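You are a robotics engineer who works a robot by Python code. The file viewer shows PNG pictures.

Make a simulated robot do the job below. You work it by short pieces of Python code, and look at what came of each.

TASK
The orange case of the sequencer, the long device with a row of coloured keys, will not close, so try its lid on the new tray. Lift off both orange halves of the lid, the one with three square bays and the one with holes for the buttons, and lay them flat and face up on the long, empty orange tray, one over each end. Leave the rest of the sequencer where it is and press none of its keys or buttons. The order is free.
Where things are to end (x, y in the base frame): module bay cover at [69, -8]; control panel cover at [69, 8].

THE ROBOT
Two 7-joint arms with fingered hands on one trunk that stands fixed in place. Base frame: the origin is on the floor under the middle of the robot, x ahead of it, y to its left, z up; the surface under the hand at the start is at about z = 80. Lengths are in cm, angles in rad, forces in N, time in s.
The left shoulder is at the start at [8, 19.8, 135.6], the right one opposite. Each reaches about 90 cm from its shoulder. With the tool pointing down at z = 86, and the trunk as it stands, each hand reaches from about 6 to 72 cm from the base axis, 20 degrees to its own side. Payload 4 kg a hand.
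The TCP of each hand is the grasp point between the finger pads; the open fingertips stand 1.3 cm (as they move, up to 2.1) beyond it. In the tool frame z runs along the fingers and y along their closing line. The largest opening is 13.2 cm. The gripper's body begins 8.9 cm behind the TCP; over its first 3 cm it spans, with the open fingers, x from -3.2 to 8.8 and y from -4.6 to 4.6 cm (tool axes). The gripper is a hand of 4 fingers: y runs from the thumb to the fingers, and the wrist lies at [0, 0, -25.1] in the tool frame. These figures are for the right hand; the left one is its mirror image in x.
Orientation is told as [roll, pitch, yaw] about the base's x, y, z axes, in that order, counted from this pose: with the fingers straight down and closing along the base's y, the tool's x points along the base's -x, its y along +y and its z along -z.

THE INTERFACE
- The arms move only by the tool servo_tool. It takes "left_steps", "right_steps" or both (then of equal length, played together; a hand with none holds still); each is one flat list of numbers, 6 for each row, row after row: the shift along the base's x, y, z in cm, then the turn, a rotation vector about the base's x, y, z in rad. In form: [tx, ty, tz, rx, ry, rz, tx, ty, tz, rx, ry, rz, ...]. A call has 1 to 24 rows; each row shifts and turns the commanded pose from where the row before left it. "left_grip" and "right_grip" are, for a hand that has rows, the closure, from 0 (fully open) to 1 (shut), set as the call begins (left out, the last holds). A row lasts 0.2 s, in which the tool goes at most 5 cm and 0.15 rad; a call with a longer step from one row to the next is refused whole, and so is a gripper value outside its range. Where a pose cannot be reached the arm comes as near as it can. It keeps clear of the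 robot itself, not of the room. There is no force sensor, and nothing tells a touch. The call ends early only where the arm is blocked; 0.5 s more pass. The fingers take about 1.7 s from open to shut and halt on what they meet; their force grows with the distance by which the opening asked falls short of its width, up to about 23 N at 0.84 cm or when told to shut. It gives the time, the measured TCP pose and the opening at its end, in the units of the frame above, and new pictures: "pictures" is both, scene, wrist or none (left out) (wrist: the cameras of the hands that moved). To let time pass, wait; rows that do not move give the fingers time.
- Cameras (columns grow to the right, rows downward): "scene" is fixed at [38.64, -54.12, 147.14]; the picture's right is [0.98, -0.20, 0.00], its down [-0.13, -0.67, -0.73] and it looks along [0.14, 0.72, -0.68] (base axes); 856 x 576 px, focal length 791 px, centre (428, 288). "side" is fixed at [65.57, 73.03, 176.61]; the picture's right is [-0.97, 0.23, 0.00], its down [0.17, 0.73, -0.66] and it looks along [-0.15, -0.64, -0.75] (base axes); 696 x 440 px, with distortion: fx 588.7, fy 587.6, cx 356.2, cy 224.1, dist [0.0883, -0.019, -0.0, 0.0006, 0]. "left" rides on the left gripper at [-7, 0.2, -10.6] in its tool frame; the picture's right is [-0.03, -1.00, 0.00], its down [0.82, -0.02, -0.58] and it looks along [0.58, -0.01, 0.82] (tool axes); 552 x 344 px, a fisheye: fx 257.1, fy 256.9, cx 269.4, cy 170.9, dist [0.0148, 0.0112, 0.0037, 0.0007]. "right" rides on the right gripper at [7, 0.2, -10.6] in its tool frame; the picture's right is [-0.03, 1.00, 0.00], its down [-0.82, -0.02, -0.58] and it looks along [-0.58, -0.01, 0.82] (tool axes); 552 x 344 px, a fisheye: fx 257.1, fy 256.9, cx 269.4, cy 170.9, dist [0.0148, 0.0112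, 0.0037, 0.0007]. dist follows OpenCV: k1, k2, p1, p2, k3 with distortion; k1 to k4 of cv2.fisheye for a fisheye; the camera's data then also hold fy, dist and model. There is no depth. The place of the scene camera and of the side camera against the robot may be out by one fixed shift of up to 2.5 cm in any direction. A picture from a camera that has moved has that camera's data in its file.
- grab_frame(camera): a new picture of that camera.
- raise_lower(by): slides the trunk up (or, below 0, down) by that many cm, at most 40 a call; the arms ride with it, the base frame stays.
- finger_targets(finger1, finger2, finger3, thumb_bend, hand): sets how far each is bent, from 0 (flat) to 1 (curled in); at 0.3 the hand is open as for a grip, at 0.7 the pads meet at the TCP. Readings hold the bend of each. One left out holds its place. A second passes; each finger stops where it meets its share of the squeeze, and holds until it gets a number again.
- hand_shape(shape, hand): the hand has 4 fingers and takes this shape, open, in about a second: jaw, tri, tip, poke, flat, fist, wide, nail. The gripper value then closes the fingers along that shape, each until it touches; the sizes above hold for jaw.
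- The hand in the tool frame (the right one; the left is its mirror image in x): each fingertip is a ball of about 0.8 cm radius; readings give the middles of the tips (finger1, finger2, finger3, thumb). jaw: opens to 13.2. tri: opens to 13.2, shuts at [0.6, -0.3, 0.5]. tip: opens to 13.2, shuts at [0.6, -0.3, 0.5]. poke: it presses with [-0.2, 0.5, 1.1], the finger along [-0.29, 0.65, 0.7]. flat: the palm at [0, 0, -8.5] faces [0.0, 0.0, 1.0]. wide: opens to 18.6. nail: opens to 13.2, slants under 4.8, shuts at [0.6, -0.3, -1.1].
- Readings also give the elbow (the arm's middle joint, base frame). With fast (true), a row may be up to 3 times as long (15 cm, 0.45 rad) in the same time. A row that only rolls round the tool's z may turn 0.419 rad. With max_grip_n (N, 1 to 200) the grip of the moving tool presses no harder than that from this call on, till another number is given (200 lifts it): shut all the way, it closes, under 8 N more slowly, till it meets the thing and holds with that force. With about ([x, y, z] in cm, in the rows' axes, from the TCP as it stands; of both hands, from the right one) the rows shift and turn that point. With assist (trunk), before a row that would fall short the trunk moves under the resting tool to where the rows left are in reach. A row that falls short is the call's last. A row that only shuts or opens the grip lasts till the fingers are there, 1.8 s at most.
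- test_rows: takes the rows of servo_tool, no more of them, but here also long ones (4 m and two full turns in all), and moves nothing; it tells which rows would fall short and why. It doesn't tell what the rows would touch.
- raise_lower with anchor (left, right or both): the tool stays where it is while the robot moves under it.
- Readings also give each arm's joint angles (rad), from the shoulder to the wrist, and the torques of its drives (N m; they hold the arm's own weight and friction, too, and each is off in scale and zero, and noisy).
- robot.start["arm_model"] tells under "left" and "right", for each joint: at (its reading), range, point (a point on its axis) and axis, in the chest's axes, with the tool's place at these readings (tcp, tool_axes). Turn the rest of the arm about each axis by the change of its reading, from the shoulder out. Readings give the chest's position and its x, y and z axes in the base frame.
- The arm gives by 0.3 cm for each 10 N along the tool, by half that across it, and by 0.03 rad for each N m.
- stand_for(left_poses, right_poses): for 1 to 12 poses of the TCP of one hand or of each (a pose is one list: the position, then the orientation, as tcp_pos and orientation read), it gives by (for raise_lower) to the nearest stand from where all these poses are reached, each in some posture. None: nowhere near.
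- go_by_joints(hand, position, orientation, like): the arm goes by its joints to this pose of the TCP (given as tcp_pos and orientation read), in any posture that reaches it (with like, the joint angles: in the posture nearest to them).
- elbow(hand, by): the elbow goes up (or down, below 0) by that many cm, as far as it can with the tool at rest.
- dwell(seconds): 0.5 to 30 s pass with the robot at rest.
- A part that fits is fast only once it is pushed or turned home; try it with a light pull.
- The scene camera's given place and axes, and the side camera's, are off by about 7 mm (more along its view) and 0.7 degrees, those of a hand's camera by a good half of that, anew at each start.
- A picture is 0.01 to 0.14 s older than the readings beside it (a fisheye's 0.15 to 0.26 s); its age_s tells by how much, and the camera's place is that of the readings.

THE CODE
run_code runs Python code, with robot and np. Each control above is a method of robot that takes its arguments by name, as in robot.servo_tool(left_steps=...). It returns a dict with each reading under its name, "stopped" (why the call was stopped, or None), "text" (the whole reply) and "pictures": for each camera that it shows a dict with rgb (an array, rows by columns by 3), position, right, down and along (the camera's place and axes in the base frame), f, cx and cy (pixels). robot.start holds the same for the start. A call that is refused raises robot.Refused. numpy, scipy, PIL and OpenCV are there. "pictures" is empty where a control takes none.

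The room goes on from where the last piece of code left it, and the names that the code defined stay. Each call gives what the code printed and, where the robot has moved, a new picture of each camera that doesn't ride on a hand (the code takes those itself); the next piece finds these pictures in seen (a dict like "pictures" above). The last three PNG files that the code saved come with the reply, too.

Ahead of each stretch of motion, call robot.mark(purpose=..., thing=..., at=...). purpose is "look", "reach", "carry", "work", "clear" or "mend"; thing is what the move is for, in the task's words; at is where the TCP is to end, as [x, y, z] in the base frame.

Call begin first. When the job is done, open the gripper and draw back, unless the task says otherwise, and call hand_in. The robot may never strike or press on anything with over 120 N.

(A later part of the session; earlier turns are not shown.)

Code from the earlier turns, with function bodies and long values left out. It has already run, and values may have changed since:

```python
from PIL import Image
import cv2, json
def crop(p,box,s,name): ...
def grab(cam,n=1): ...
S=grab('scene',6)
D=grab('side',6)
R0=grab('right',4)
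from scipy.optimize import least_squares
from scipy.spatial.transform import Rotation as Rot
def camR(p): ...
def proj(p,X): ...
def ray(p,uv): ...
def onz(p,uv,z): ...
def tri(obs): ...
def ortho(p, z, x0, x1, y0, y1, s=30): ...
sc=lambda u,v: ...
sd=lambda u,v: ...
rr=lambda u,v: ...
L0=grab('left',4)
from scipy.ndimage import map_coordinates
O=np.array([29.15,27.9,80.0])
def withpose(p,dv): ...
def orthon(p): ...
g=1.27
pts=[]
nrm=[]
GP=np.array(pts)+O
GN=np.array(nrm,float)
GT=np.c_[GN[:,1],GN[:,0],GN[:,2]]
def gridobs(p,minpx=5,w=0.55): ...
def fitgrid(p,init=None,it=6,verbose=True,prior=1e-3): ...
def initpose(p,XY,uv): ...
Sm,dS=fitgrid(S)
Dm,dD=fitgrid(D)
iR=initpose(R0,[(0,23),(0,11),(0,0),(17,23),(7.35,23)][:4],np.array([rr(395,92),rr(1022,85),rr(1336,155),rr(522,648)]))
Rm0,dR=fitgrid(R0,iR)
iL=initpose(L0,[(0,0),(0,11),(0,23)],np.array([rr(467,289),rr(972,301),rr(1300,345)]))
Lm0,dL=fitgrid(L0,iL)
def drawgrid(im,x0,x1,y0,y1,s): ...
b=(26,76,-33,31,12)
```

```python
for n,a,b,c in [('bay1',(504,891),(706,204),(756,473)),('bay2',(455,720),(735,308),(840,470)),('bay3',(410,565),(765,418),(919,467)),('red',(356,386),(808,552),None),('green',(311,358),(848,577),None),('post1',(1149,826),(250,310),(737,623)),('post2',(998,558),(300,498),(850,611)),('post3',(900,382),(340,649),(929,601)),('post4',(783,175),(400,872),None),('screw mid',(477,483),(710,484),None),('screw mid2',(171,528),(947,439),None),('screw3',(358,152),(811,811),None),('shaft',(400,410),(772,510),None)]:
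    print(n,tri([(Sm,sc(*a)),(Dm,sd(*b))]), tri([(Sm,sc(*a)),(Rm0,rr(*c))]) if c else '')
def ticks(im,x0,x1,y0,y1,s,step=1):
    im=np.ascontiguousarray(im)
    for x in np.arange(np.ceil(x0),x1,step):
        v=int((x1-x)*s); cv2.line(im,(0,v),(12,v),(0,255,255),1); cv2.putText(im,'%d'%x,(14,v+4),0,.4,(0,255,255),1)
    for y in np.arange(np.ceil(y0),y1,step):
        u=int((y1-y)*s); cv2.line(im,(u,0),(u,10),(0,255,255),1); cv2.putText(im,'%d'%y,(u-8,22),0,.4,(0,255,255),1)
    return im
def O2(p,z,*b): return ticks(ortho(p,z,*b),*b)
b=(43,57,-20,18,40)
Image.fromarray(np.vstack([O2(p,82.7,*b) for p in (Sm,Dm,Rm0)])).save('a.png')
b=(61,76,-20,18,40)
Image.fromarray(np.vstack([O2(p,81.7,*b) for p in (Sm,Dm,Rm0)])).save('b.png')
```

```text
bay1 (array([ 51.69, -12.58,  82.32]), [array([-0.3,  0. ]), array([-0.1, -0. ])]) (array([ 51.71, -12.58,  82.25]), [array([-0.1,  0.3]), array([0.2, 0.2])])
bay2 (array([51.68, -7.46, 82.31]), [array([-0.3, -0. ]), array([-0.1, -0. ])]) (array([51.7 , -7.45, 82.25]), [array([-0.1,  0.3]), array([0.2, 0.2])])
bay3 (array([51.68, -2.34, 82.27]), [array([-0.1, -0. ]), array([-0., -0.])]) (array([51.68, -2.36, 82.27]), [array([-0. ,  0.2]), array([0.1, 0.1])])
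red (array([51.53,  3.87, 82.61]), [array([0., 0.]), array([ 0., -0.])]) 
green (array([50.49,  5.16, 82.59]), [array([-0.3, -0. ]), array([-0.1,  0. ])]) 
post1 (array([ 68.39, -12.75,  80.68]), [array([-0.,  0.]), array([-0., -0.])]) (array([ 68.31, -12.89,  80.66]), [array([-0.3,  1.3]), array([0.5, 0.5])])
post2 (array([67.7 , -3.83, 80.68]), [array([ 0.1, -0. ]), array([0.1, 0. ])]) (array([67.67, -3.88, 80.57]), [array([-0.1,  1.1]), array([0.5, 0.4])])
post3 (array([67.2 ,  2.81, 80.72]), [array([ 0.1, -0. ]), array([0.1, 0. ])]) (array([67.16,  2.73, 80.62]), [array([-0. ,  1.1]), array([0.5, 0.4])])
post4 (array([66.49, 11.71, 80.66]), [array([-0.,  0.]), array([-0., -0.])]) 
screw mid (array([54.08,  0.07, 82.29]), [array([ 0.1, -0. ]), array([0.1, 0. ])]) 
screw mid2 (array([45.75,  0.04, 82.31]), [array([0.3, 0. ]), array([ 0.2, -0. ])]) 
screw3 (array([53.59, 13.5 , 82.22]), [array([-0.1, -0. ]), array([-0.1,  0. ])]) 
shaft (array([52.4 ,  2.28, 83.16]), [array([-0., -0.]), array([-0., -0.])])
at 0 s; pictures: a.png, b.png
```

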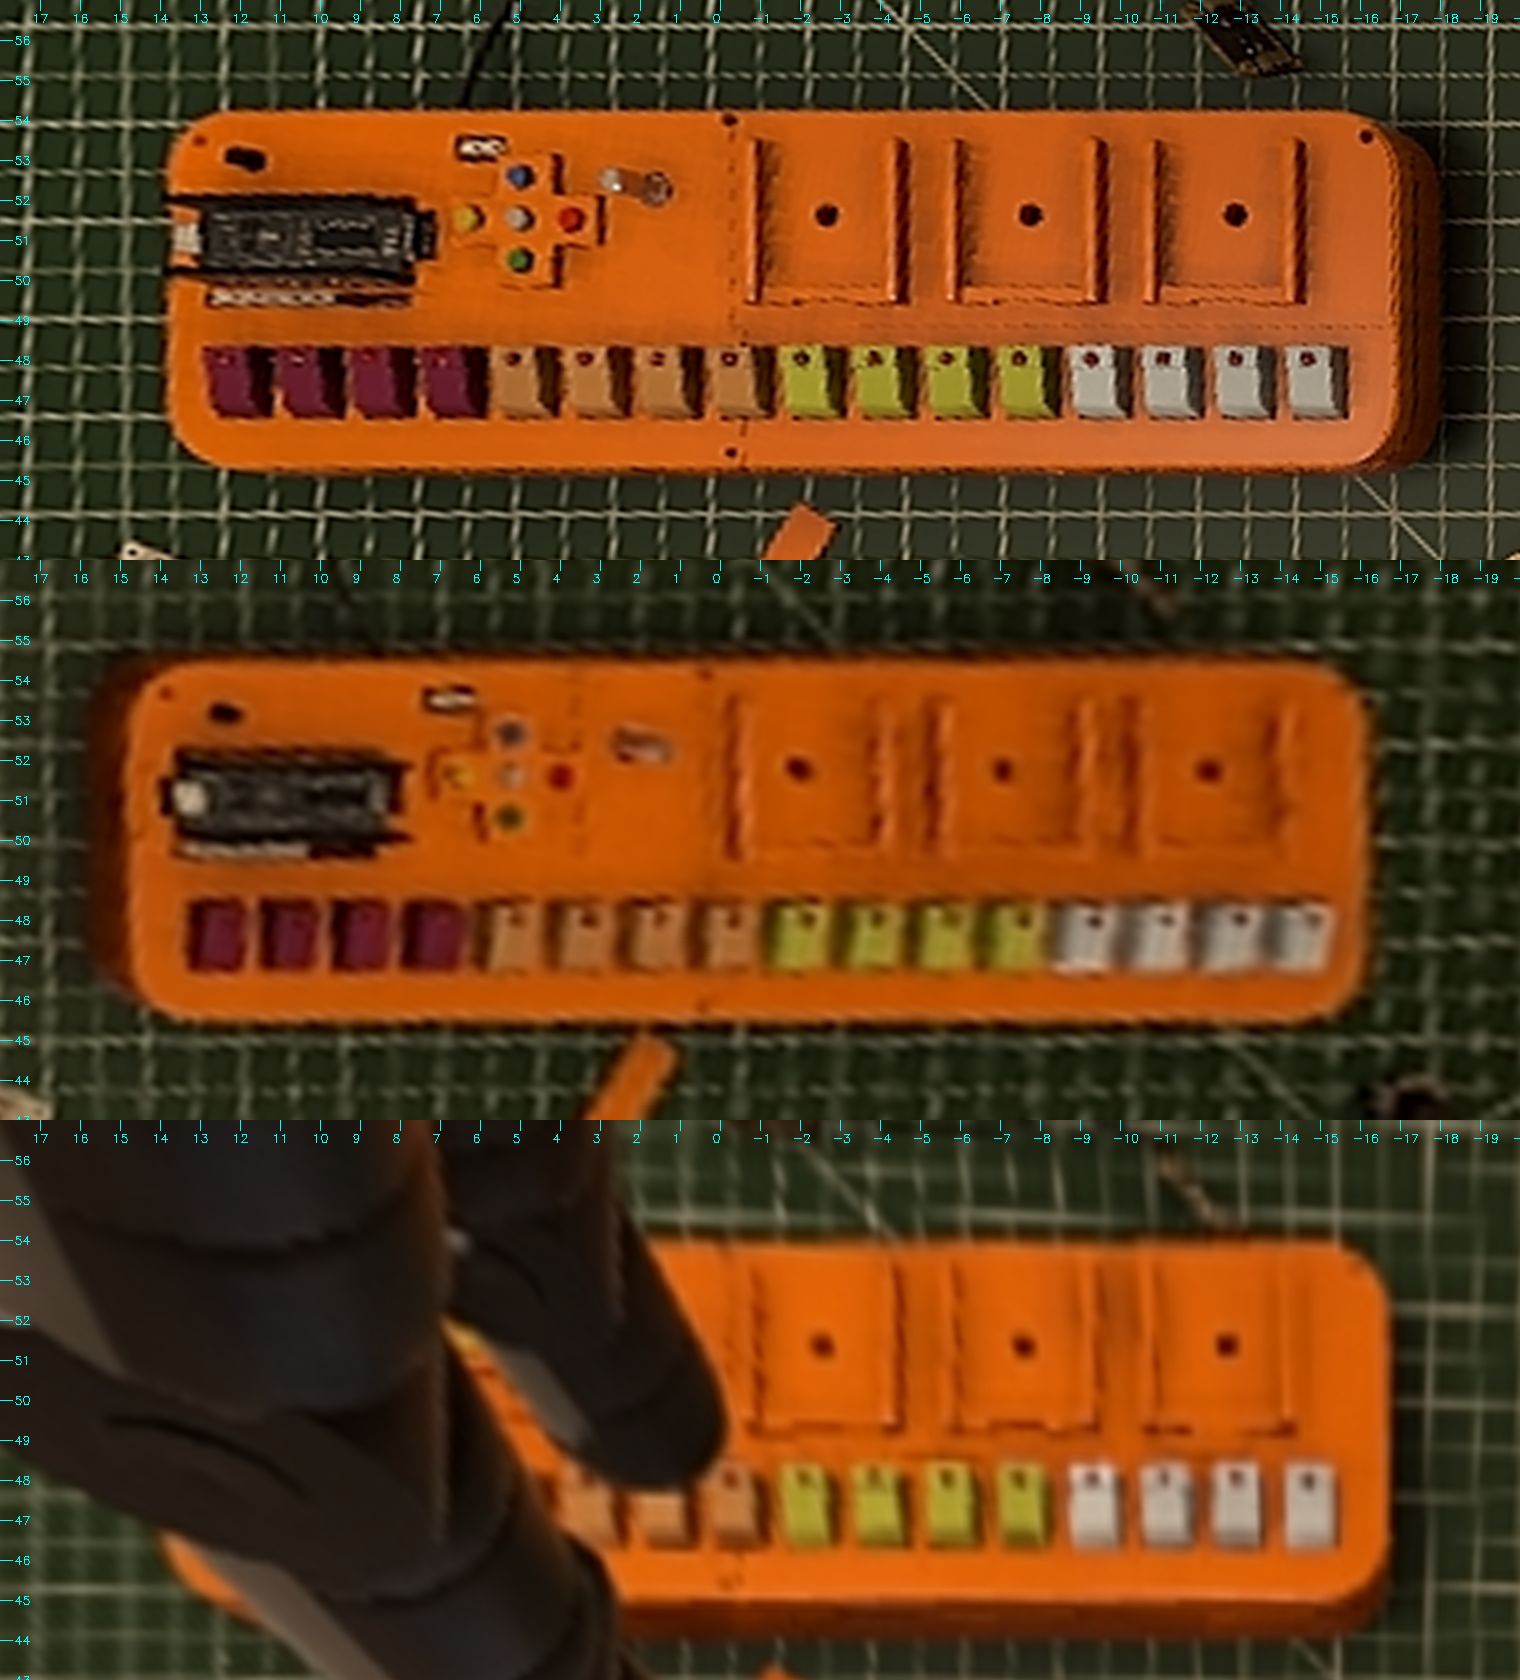

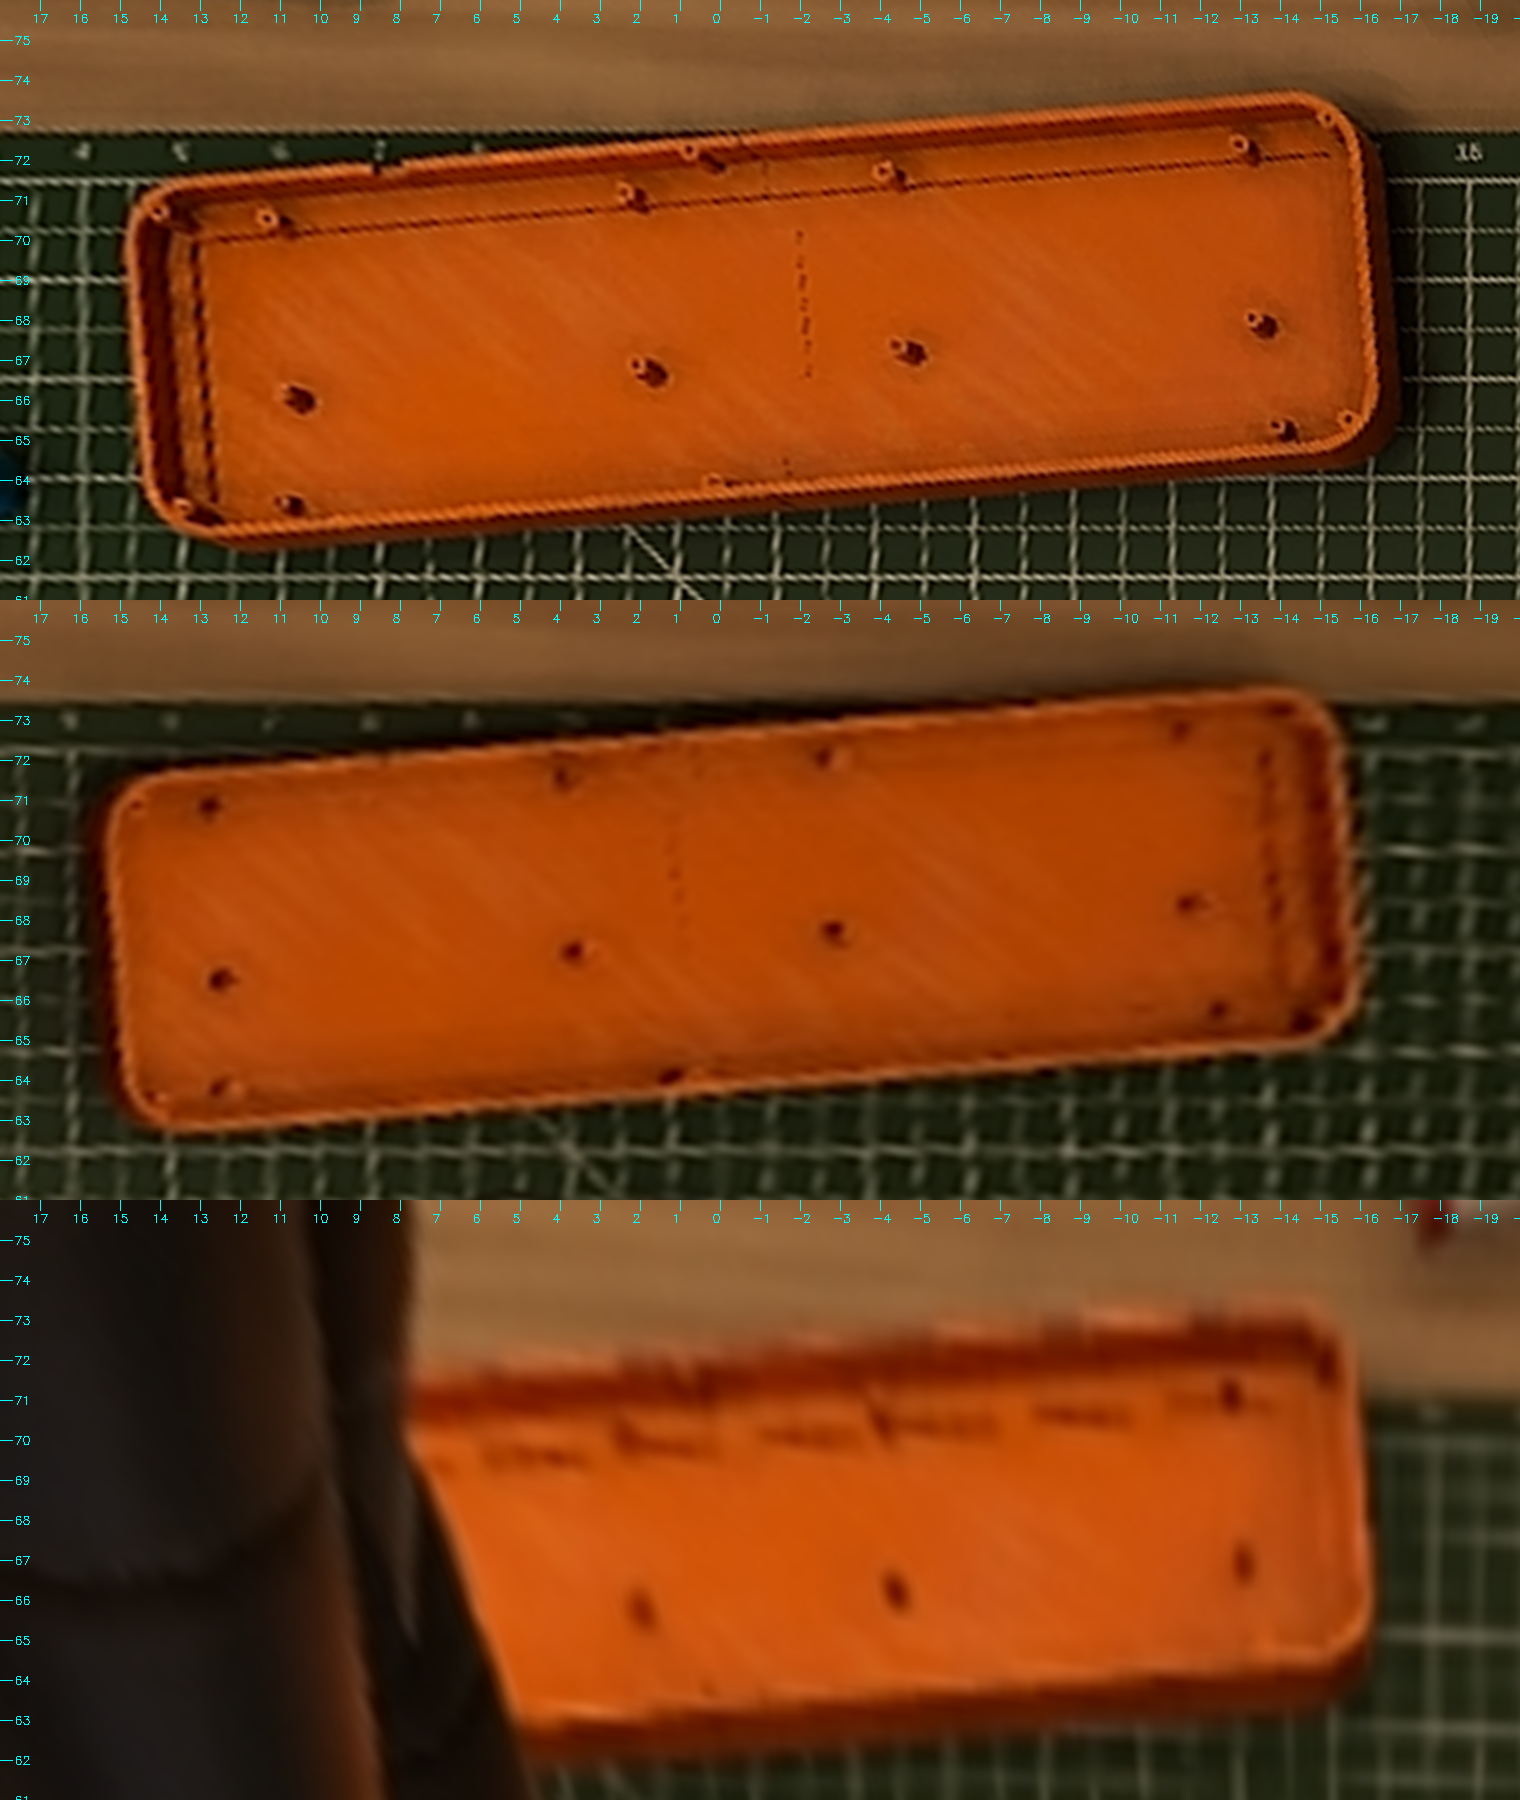

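```python
b=(43,57,-20,18,40)
Image.fromarray(np.vstack([O2(p,82.3,*b) for p in (Sm,Dm,Rm0)])).save('a.png')
b=(61,76,-20,18,40)
Image.fromarray(np.vstack([O2(p,81.43,*b) for p in (Sm,Dm)])).save('b.png')
def elev(p,A,B,z0,z1,s=100,gain=2.0):
    A=np.array(A,float);B=np.array(B,float);L=np.linalg.norm(B-A)
    t=(np.arange(int(L*s))+.5)/s/L; zs=z1-(np.arange(int((z1-z0)*s))+.5)/s
    Z,T=np.meshgrid(zs,t,indexing='ij'); X=np.c_[A[0]+(B-A)[0]*T.ravel(),A[1]+(B-A)[1]*T.ravel(),Z.ravel()]
    uv=proj(p,X); im=cv2.remap(p['rgb'],uv[:,0].reshape(Z.shape).astype('f4'),uv[:,1].reshape(Z.shape).astype('f4'),cv2.INTER_CUBIC)
    im=(255*(im/255.)**(1/gain)).astype(np.uint8).copy()
    for z in np.arange(np.ceil(z0*2)/2,z1,.5):
        v=int((z1-z)*s); cv2.line(im,(0,v),(25,v),(0,255,255),1); cv2.putText(im,'%.1f'%z,(28,v+4),0,.4,(0,255,255),1)
    return im
Image.fromarray(np.vstack([elev(Sm,(44,-16.45),(56,-16.45),79.5,83.5,gain=1.6),elev(Dm,(44,14.3),(56,14.3),79.5,83.5,gain=1.6),elev(Rm0,(45.4,-5),(45.4,-17),79.5,83.5,gain=1.6)])).save('c.png')
```

```text
at 0 s; pictures: a.png, b.png, c.png
```

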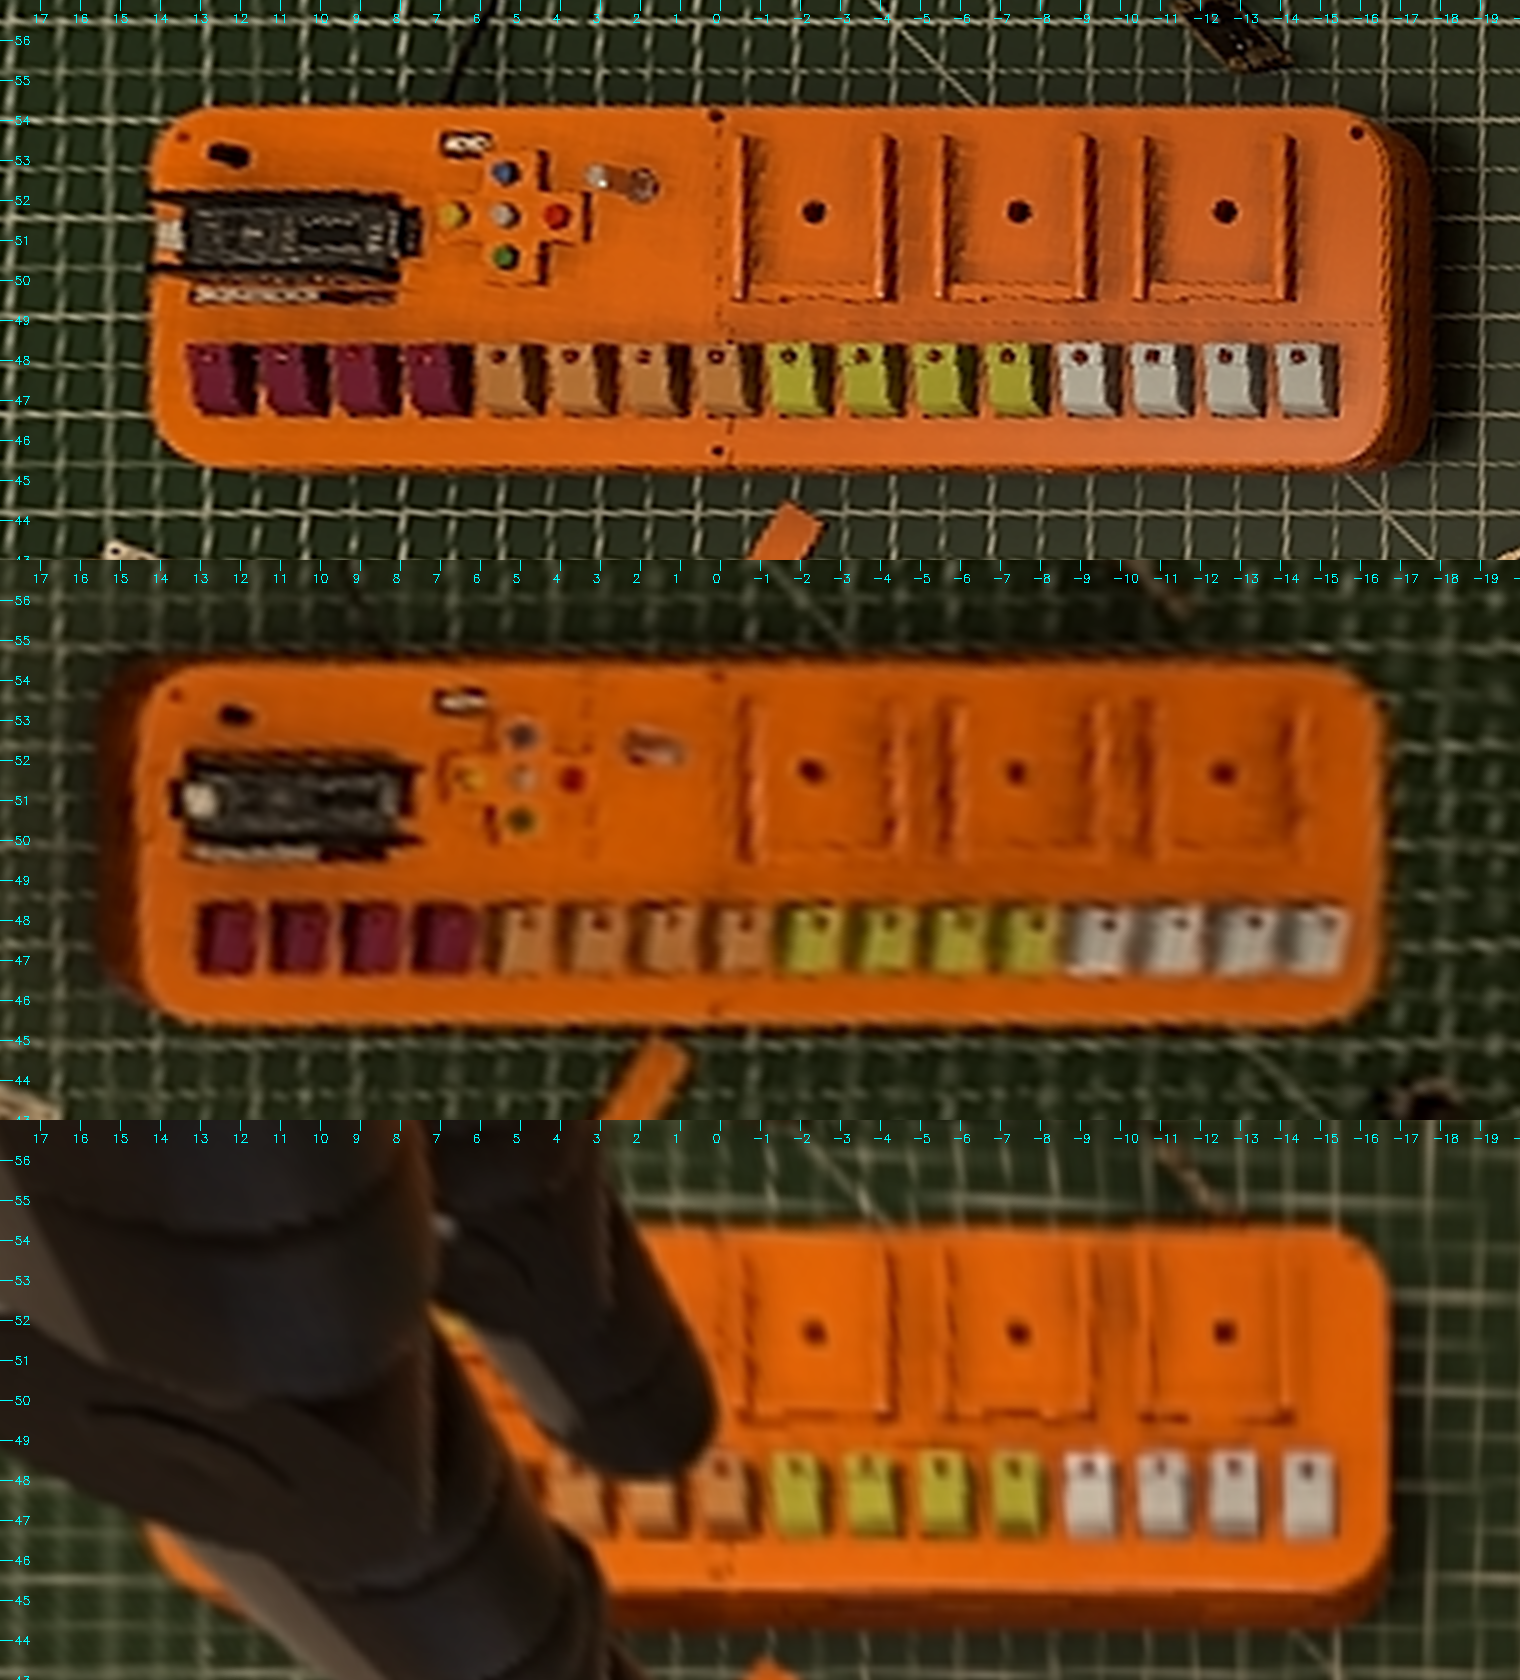

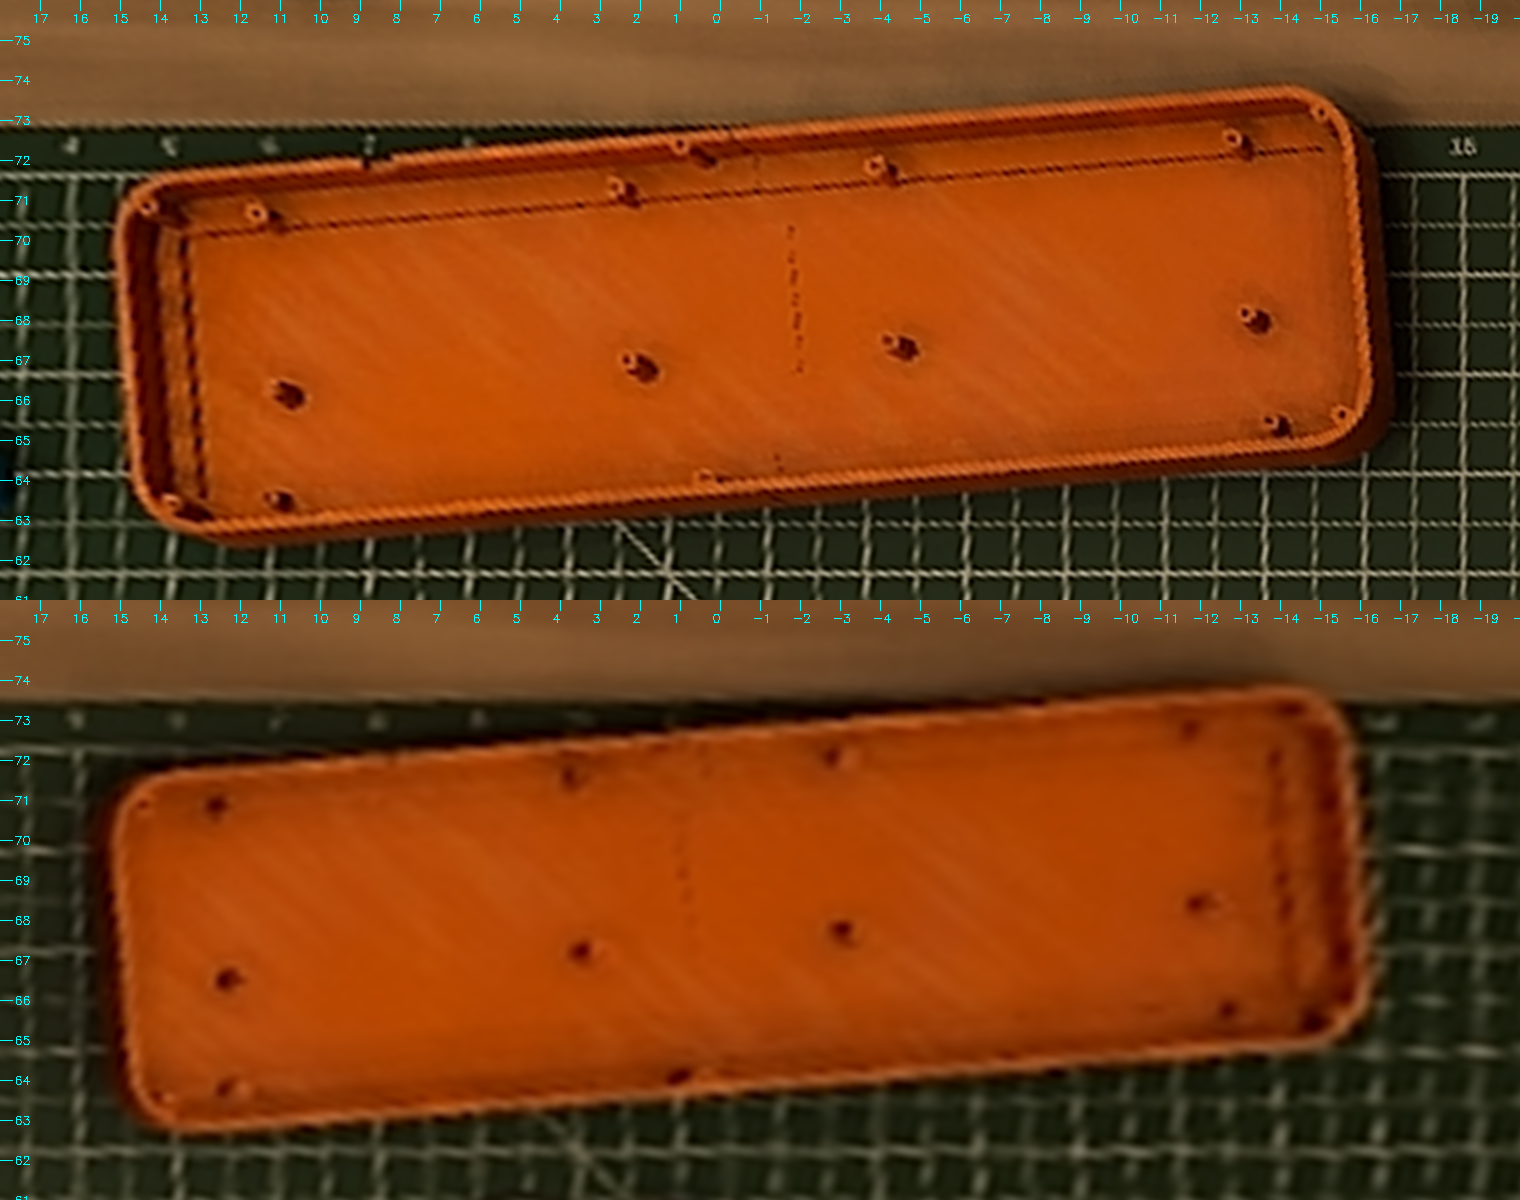

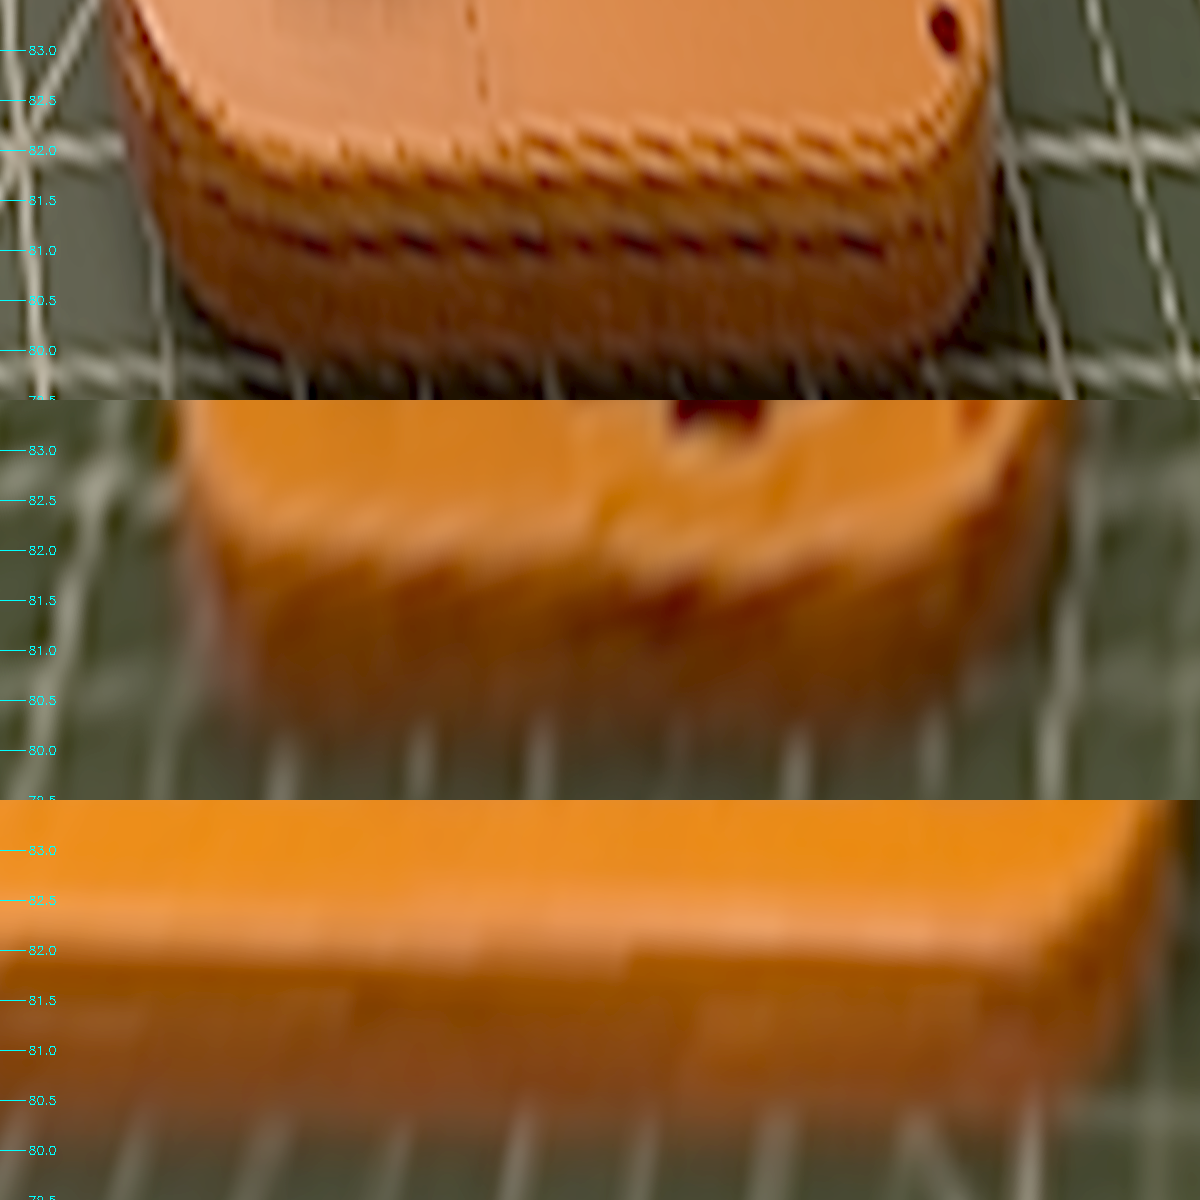

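```python
R0m=np.diag([-1.,1,-1])
def toolR(o): return Rot.from_euler('xyz',o).as_matrix()@R0m
def tips(r,h): return np.array(r[h+'_tcp_pos'])+np.array(r[h+'_fingertips'])@toolR(r[h+'_orientation']).T
def ballov(p,T,s=10,pad=25,off=np.zeros(3),gam=1.5,rad=.8):
    T=np.array(T)+off; uv=proj(p,T); x0,y0=np.floor(uv.min(0)-pad).astype(int); x1,y1=np.ceil(uv.max(0)+pad).astype(int)
    im=np.array(Image.fromarray(p['rgb']).crop((x0,y0,x1,y1)).resize(((x1-x0)*s,(y1-y0)*s),Image.BICUBIC))
    im=(255*(im/255.)**(1/gam)).astype(np.uint8)
    for X in T:
        d=X-p['position']; L=np.linalg.norm(d); d/=L; a=np.cross(d,[1,0,0.3]); a/=np.linalg.norm(a); b=np.cross(d,a)
        th=np.linspace(0,2*np.pi,40); c=proj(p,X+rad/np.sqrt(1-(rad/L)**2)*(np.outer(np.cos(th),a)+np.outer(np.sin(th),b)))
        for q in c: cv2.circle(im,tuple(np.round((q-[x0,y0]+.5)*s).astype(int).tolist()),1,(0,255,255),-1)
    return im
def hcat(ims):
    H=max(i.shape[0] for i in ims); return np.hstack([np.pad(i,((0,H-i.shape[0]),(0,4),(0,0))) for i in ims])
def vcat(ims):
    W=max(i.shape[1] for i in ims); return np.vstack([np.pad(i,((0,4),(0,W-i.shape[1]),(0,0))) for i in ims])
st=robot.start
Image.fromarray(ballov(Sm,tips(st,'right'),8)).save('a.png')
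Image.fromarray(hcat([ballov(Dm,tips(st,'right'),10,12),ballov(Dm,tips(st,'left'),10,12)])).save('b.png')
Image.fromarray(vcat([ballov(orthon(R0),tips(st,'right'),4),ballov(orthon(L0),tips(st,'left'),4)])).save('c.png')
h=np.pi/2
print(robot.stand_for(right_poses=[[49.85,-8.2,83,0,0,h],[49.85,-8.2,88,0,0,h],[68.8,-7.8,87,0,0,h+.07],[68.8,-7.8,82,0,0,h+.07]],left_poses=[[49.85,7.2,83,0,0,h],[49.85,7.2,88,0,0,h],[67.8,7.9,87,0,0,h+.07],[67.8,7.9,82,0,0,h+.07]])['text'])
print(robot.test_rows(right_steps=[15,8.8,-14,0,0,h, 0,0,-4.5,0,0,0, 0,0,4,0,0,0, 19,.4,0,0,0,.07, 0,0,-5,0,0,0])['text'])
print(robot.test_rows(left_steps=[14.6,-9.1,-13,0,0,h, 0,0,-4.5,0,0,0, 0,0,4,0,0,0, 18,.7,0,0,0,.07, 0,0,-5,0,0,0])['text'])
```

```text
by: None
right hand would fall short: row 4, 5 (row 4: the arm is stretched; short by 1.8 cm and 0.0 rad; the last pose is in reach with the trunk moved by -10.0 cm; with assist the robot looks for a place from which the rows are in reach)
right fingertips at the last pose, as now bent (base frame): [[61.6, -10.2, 81.5], [61.3, -6.6, 81.5], [76.1, -5.5, 81.5], [76.3, -9.1, 81.5]]
left hand would fall short: row 4, 5 (row 4: the arm is stretched; short by 0.9 cm and 0.0 rad; the last pose is in reach with the trunk moved by -10.0 cm; with assist the robot looks for a place from which the rows are in reach)
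left fingertips at the last pose, as now bent (base frame): [[60.2, 9.2, 81.2], [60.5, 5.6, 81.2], [75.3, 6.7, 81.2], [75.0, 10.3, 81.2]]
at 0 s; pictures: scene, side, a.png, b.png, c.png
```

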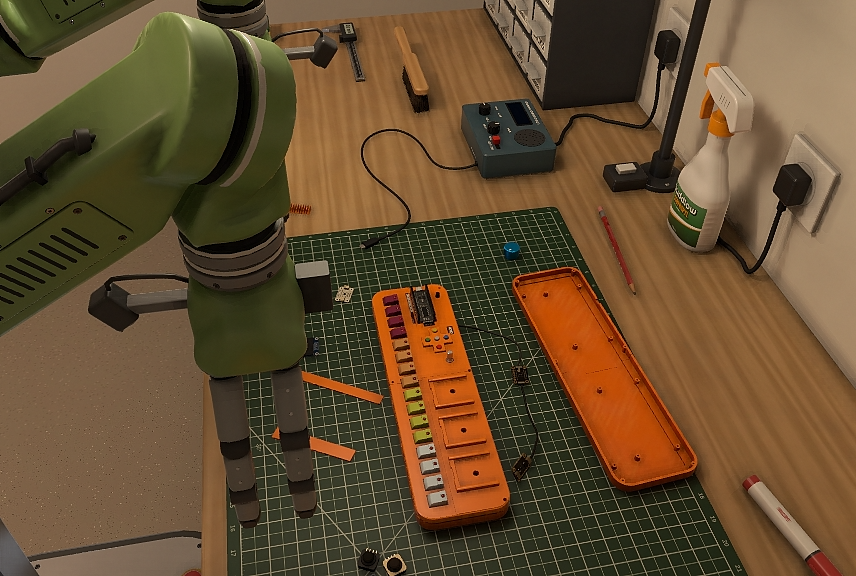

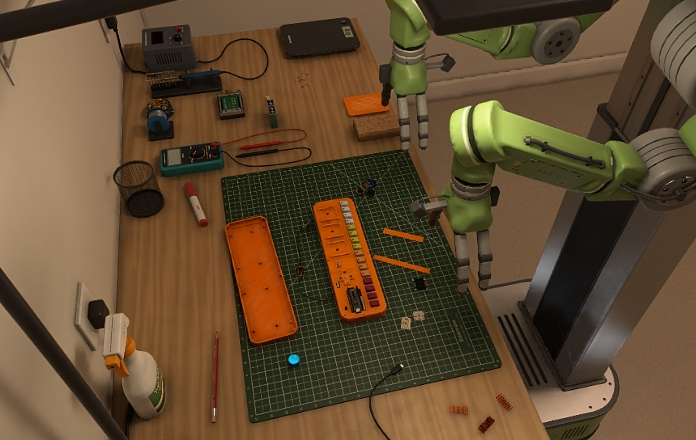

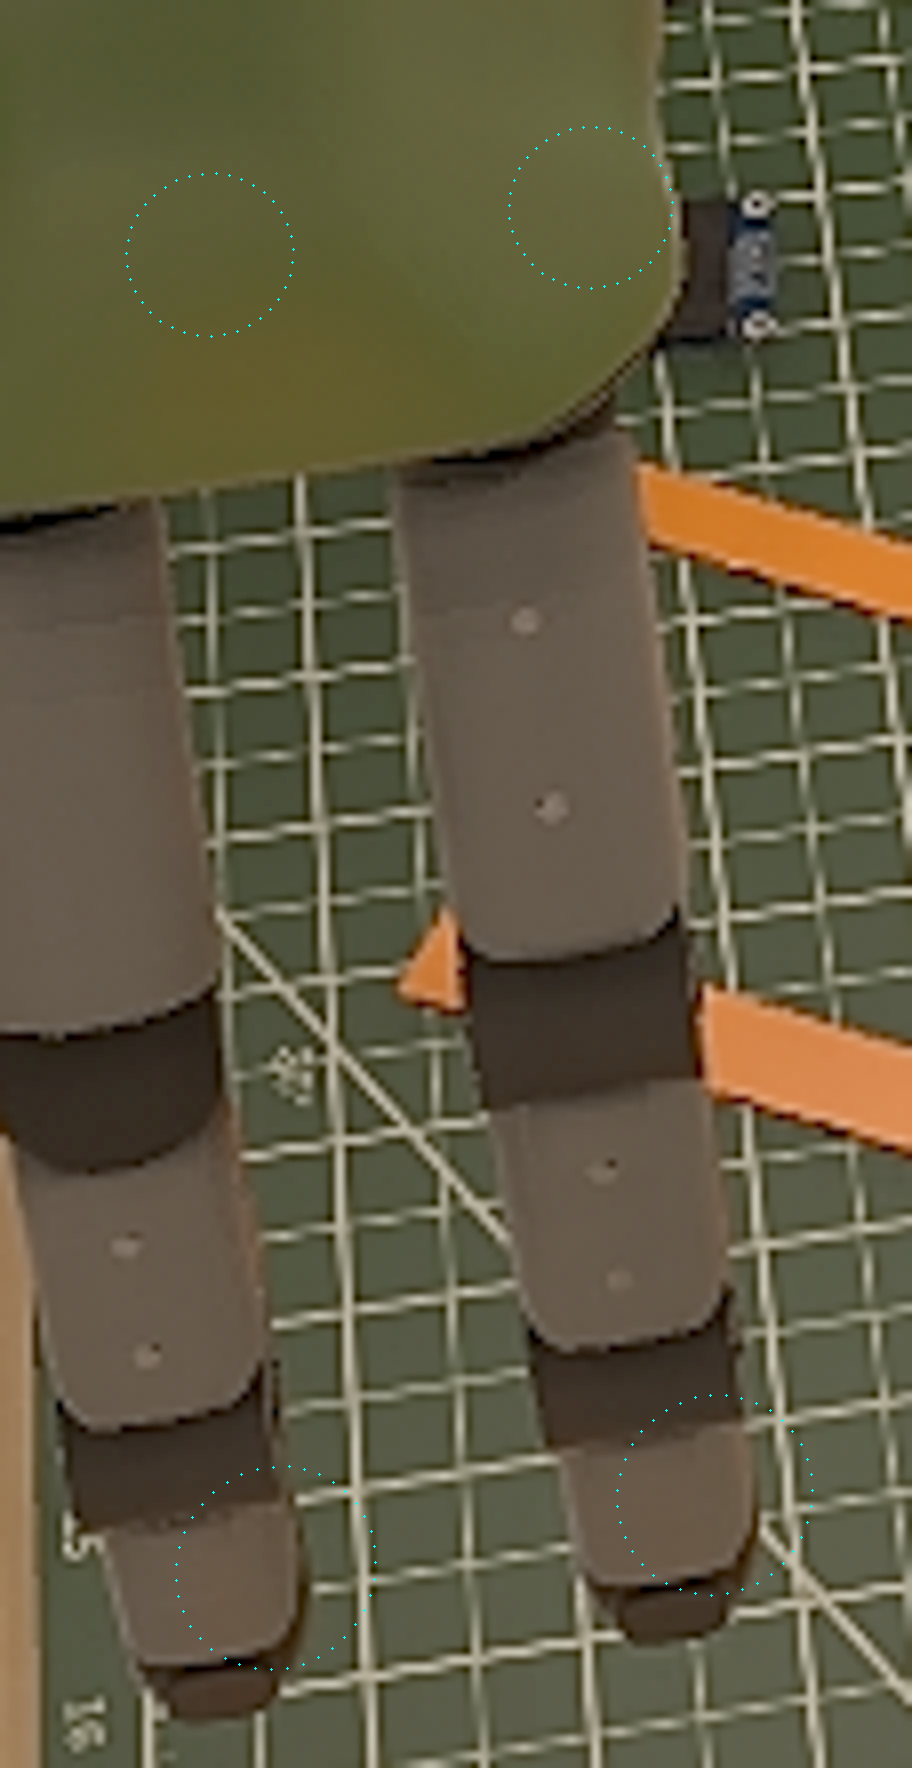

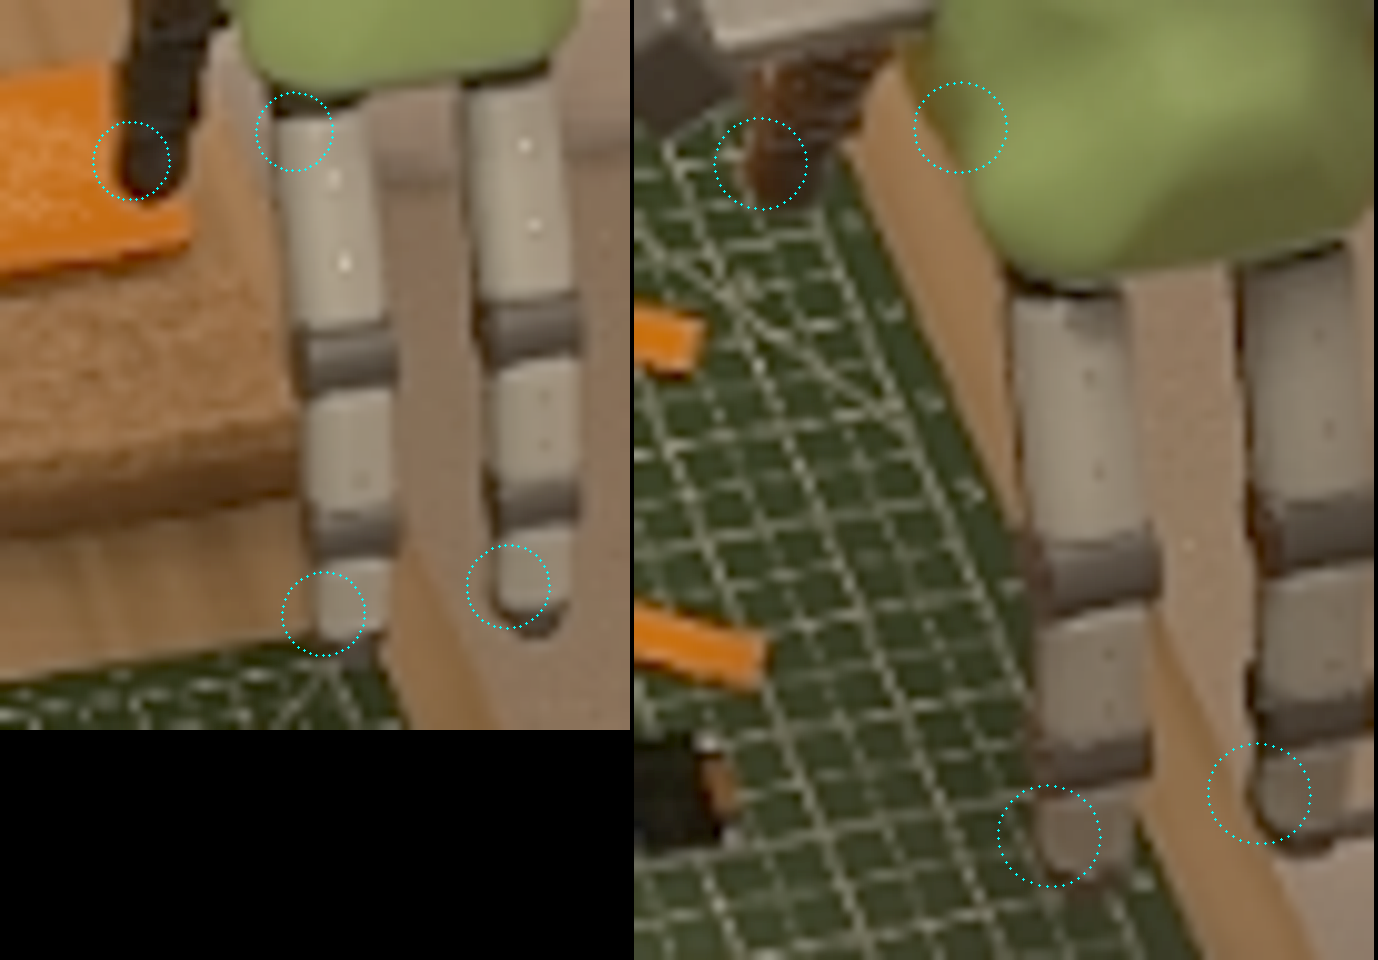

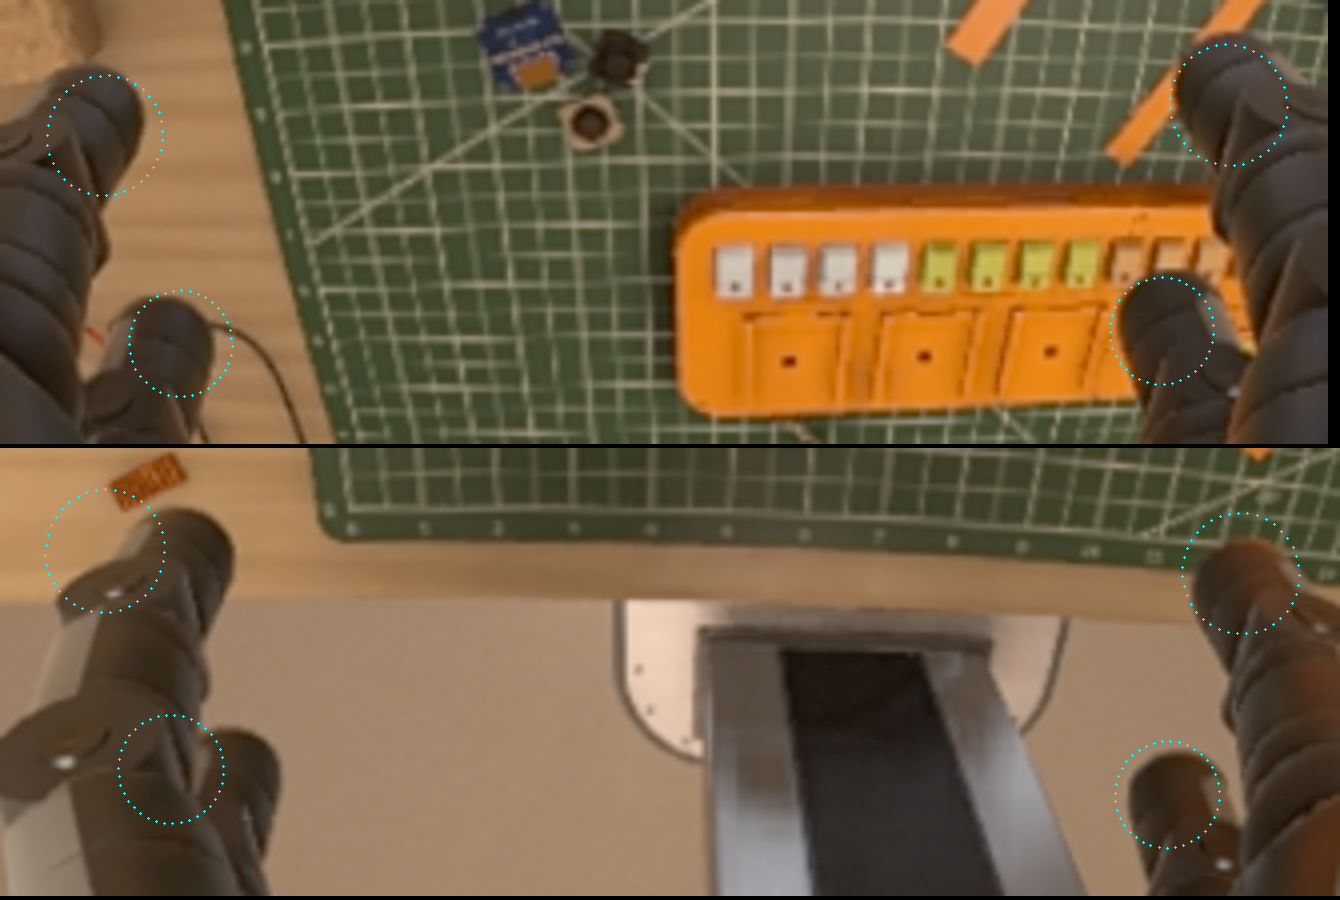

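```python
AM=st['arm_model']
def fk(hand,q,allp=False):
    m=AM[hand]; T=np.eye(4); ps=[]
    for i in range(7):
        a=np.array(m['axis'][i]); a=a/np.linalg.norm(a); p=np.array(m['point'][i]); ps.append(T[:3,:3]@p+T[:3,3])
        R=Rot.from_rotvec(a*(q[i]-m['at'][i])).as_matrix(); Ti=np.eye(4); Ti[:3,:3]=R; Ti[:3,3]=p-R@p; T=T@Ti
    pos=T[:3,:3]@np.array(m['tcp'])+T[:3,3]; R=T[:3,:3]@np.array(m['tool_axes']).T
    return (pos,R,ps) if allp else (pos,R)
def ik(hand,pos,o,chest,q0):
    rg=np.array(AM[hand]['range']); Rt=toolR(o)
    def f(q):
        p,R=fk(hand,q); return np.r_[p+chest-pos,30*Rot.from_matrix(R@Rt.T).as_rotvec(),.02*(q-q0)]
    r=least_squares(f,np.clip(q0,rg[:,0]+1e-3,rg[:,1]-1e-3),bounds=(rg[:,0],rg[:,1])); return r.x,np.linalg.norm(r.fun[:6])
for dz in (0,-5,-8,-10,-12,-15,-20,-25):
    ch=np.array(st['chest position'])+[0,0,dz]; out=[]
    for hand,ps in(('right',[[50.3,-8.2,83],[69.3,-7.8,86.5],[69.3,-7.8,82]]),('left',[[50.3,7.2,83],[68.3,7.9,86.5],[68.3,7.9,82]])):
        q=np.array(AM[hand]['at']); q[6]+=h if hand=='left' else -h
        for p in ps:
            q,e=ik(hand,np.array(p),[0,0,h],ch,q); out.append(round(e,2))
            if dz in(-10,-15): print('   ',hand,q)
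    print(dz,out)
for kw in (dict(right_poses=[[69.3,-7.8,86.5,0,0,h+.07],[69.3,-7.8,82,0,0,h+.07],[50.3,-8.2,83,0,0,h]]),dict(left_poses=[[68.3,7.9,86.5,0,0,h+.07],[68.3,7.9,82,0,0,h+.07],[50.3,7.2,83,0,0,h]]),dict(right_poses=[[69.3,-7.8,82,0,0,h+.07]]),dict(right_poses=[[50,-7.8,82,0,0,h+.07]])):
    print(robot.stand_for(**kw))
```

```text
0 [np.float64(0.0), np.float64(1.66), np.float64(3.07), np.float64(0.0), np.float64(0.93), np.float64(2.35)]
-5 [np.float64(0.0), np.float64(0.38), np.float64(1.52), np.float64(0.0), np.float64(0.0), np.float64(0.79)]
-8 [np.float64(0.0), np.float64(0.0), np.float64(0.73), np.float64(0.0), np.float64(0.0), np.float64(0.0)]
    right [-0.27 -0.09  0.99  1.02  2.18  2.48 -0.7 ]
    right [-0.19  1.09  0.08  0.41  2.51  1.94 -0.44]
    right [-0.19  1.28 -0.21  0.33  2.64  1.67 -0.31]
    left [-0.29 -0.11  1.06  0.93  2.22  2.42 -0.63]
    left [-0.19  0.96  0.25  0.43  2.48  2.01 -0.47]
    left [-0.19  1.05  0.06  0.39  2.57  1.81 -0.37]
-10 [np.float64(0.0), np.float64(0.0), np.float64(0.26), np.float64(0.0), np.float64(0.0), np.float64(0.0)]
-12 [np.float64(0.0), np.float64(0.0), np.float64(0.0), np.float64(0.0), np.float64(0.0), np.float64(0.0)]
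    right [-0.27 -0.09  1.11  1.    1.97  2.72 -0.9 ]
    right [-0.19  1.05  0.21  0.47  2.4   2.14 -0.55]
    right [-0.19  1.09  0.07  0.45  2.49  1.97 -0.45]
    left [-0.29 -0.11  1.2   0.9   2.06  2.63 -0.8 ]
    left [-0.19  0.94  0.35  0.46  2.37  2.19 -0.57]
    left [-0.19  0.96  0.24  0.46  2.46  2.04 -0.49]
-15 [np.float64(0.0), np.float64(0.0), np.float64(0.0), np.float64(0.0), np.float64(0.0), np.float64(0.0)]
-20 [np.float64(0.0), np.float64(0.0), np.float64(0.0), np.float64(0.0), np.float64(0.0), np.float64(0.0)]
-25 [np.float64(0.0), np.float64(0.0), np.float64(0.0), np.float64(0.0), np.float64(0.0), np.float64(0.0)]
{'stopped': None, 'text': 'by: None', 'by': None, 'pictures': {}}
{'stopped': None, 'text': 'by: None', 'by': None, 'pictures': {}}
{'stopped': None, 'text': 'by: None', 'by': None, 'pictures': {}}
{'stopped': None, 'text': 'by: 0.0', 'by': 0.0, 'pictures': {}}
at 0 s; pictures: scene, side
```

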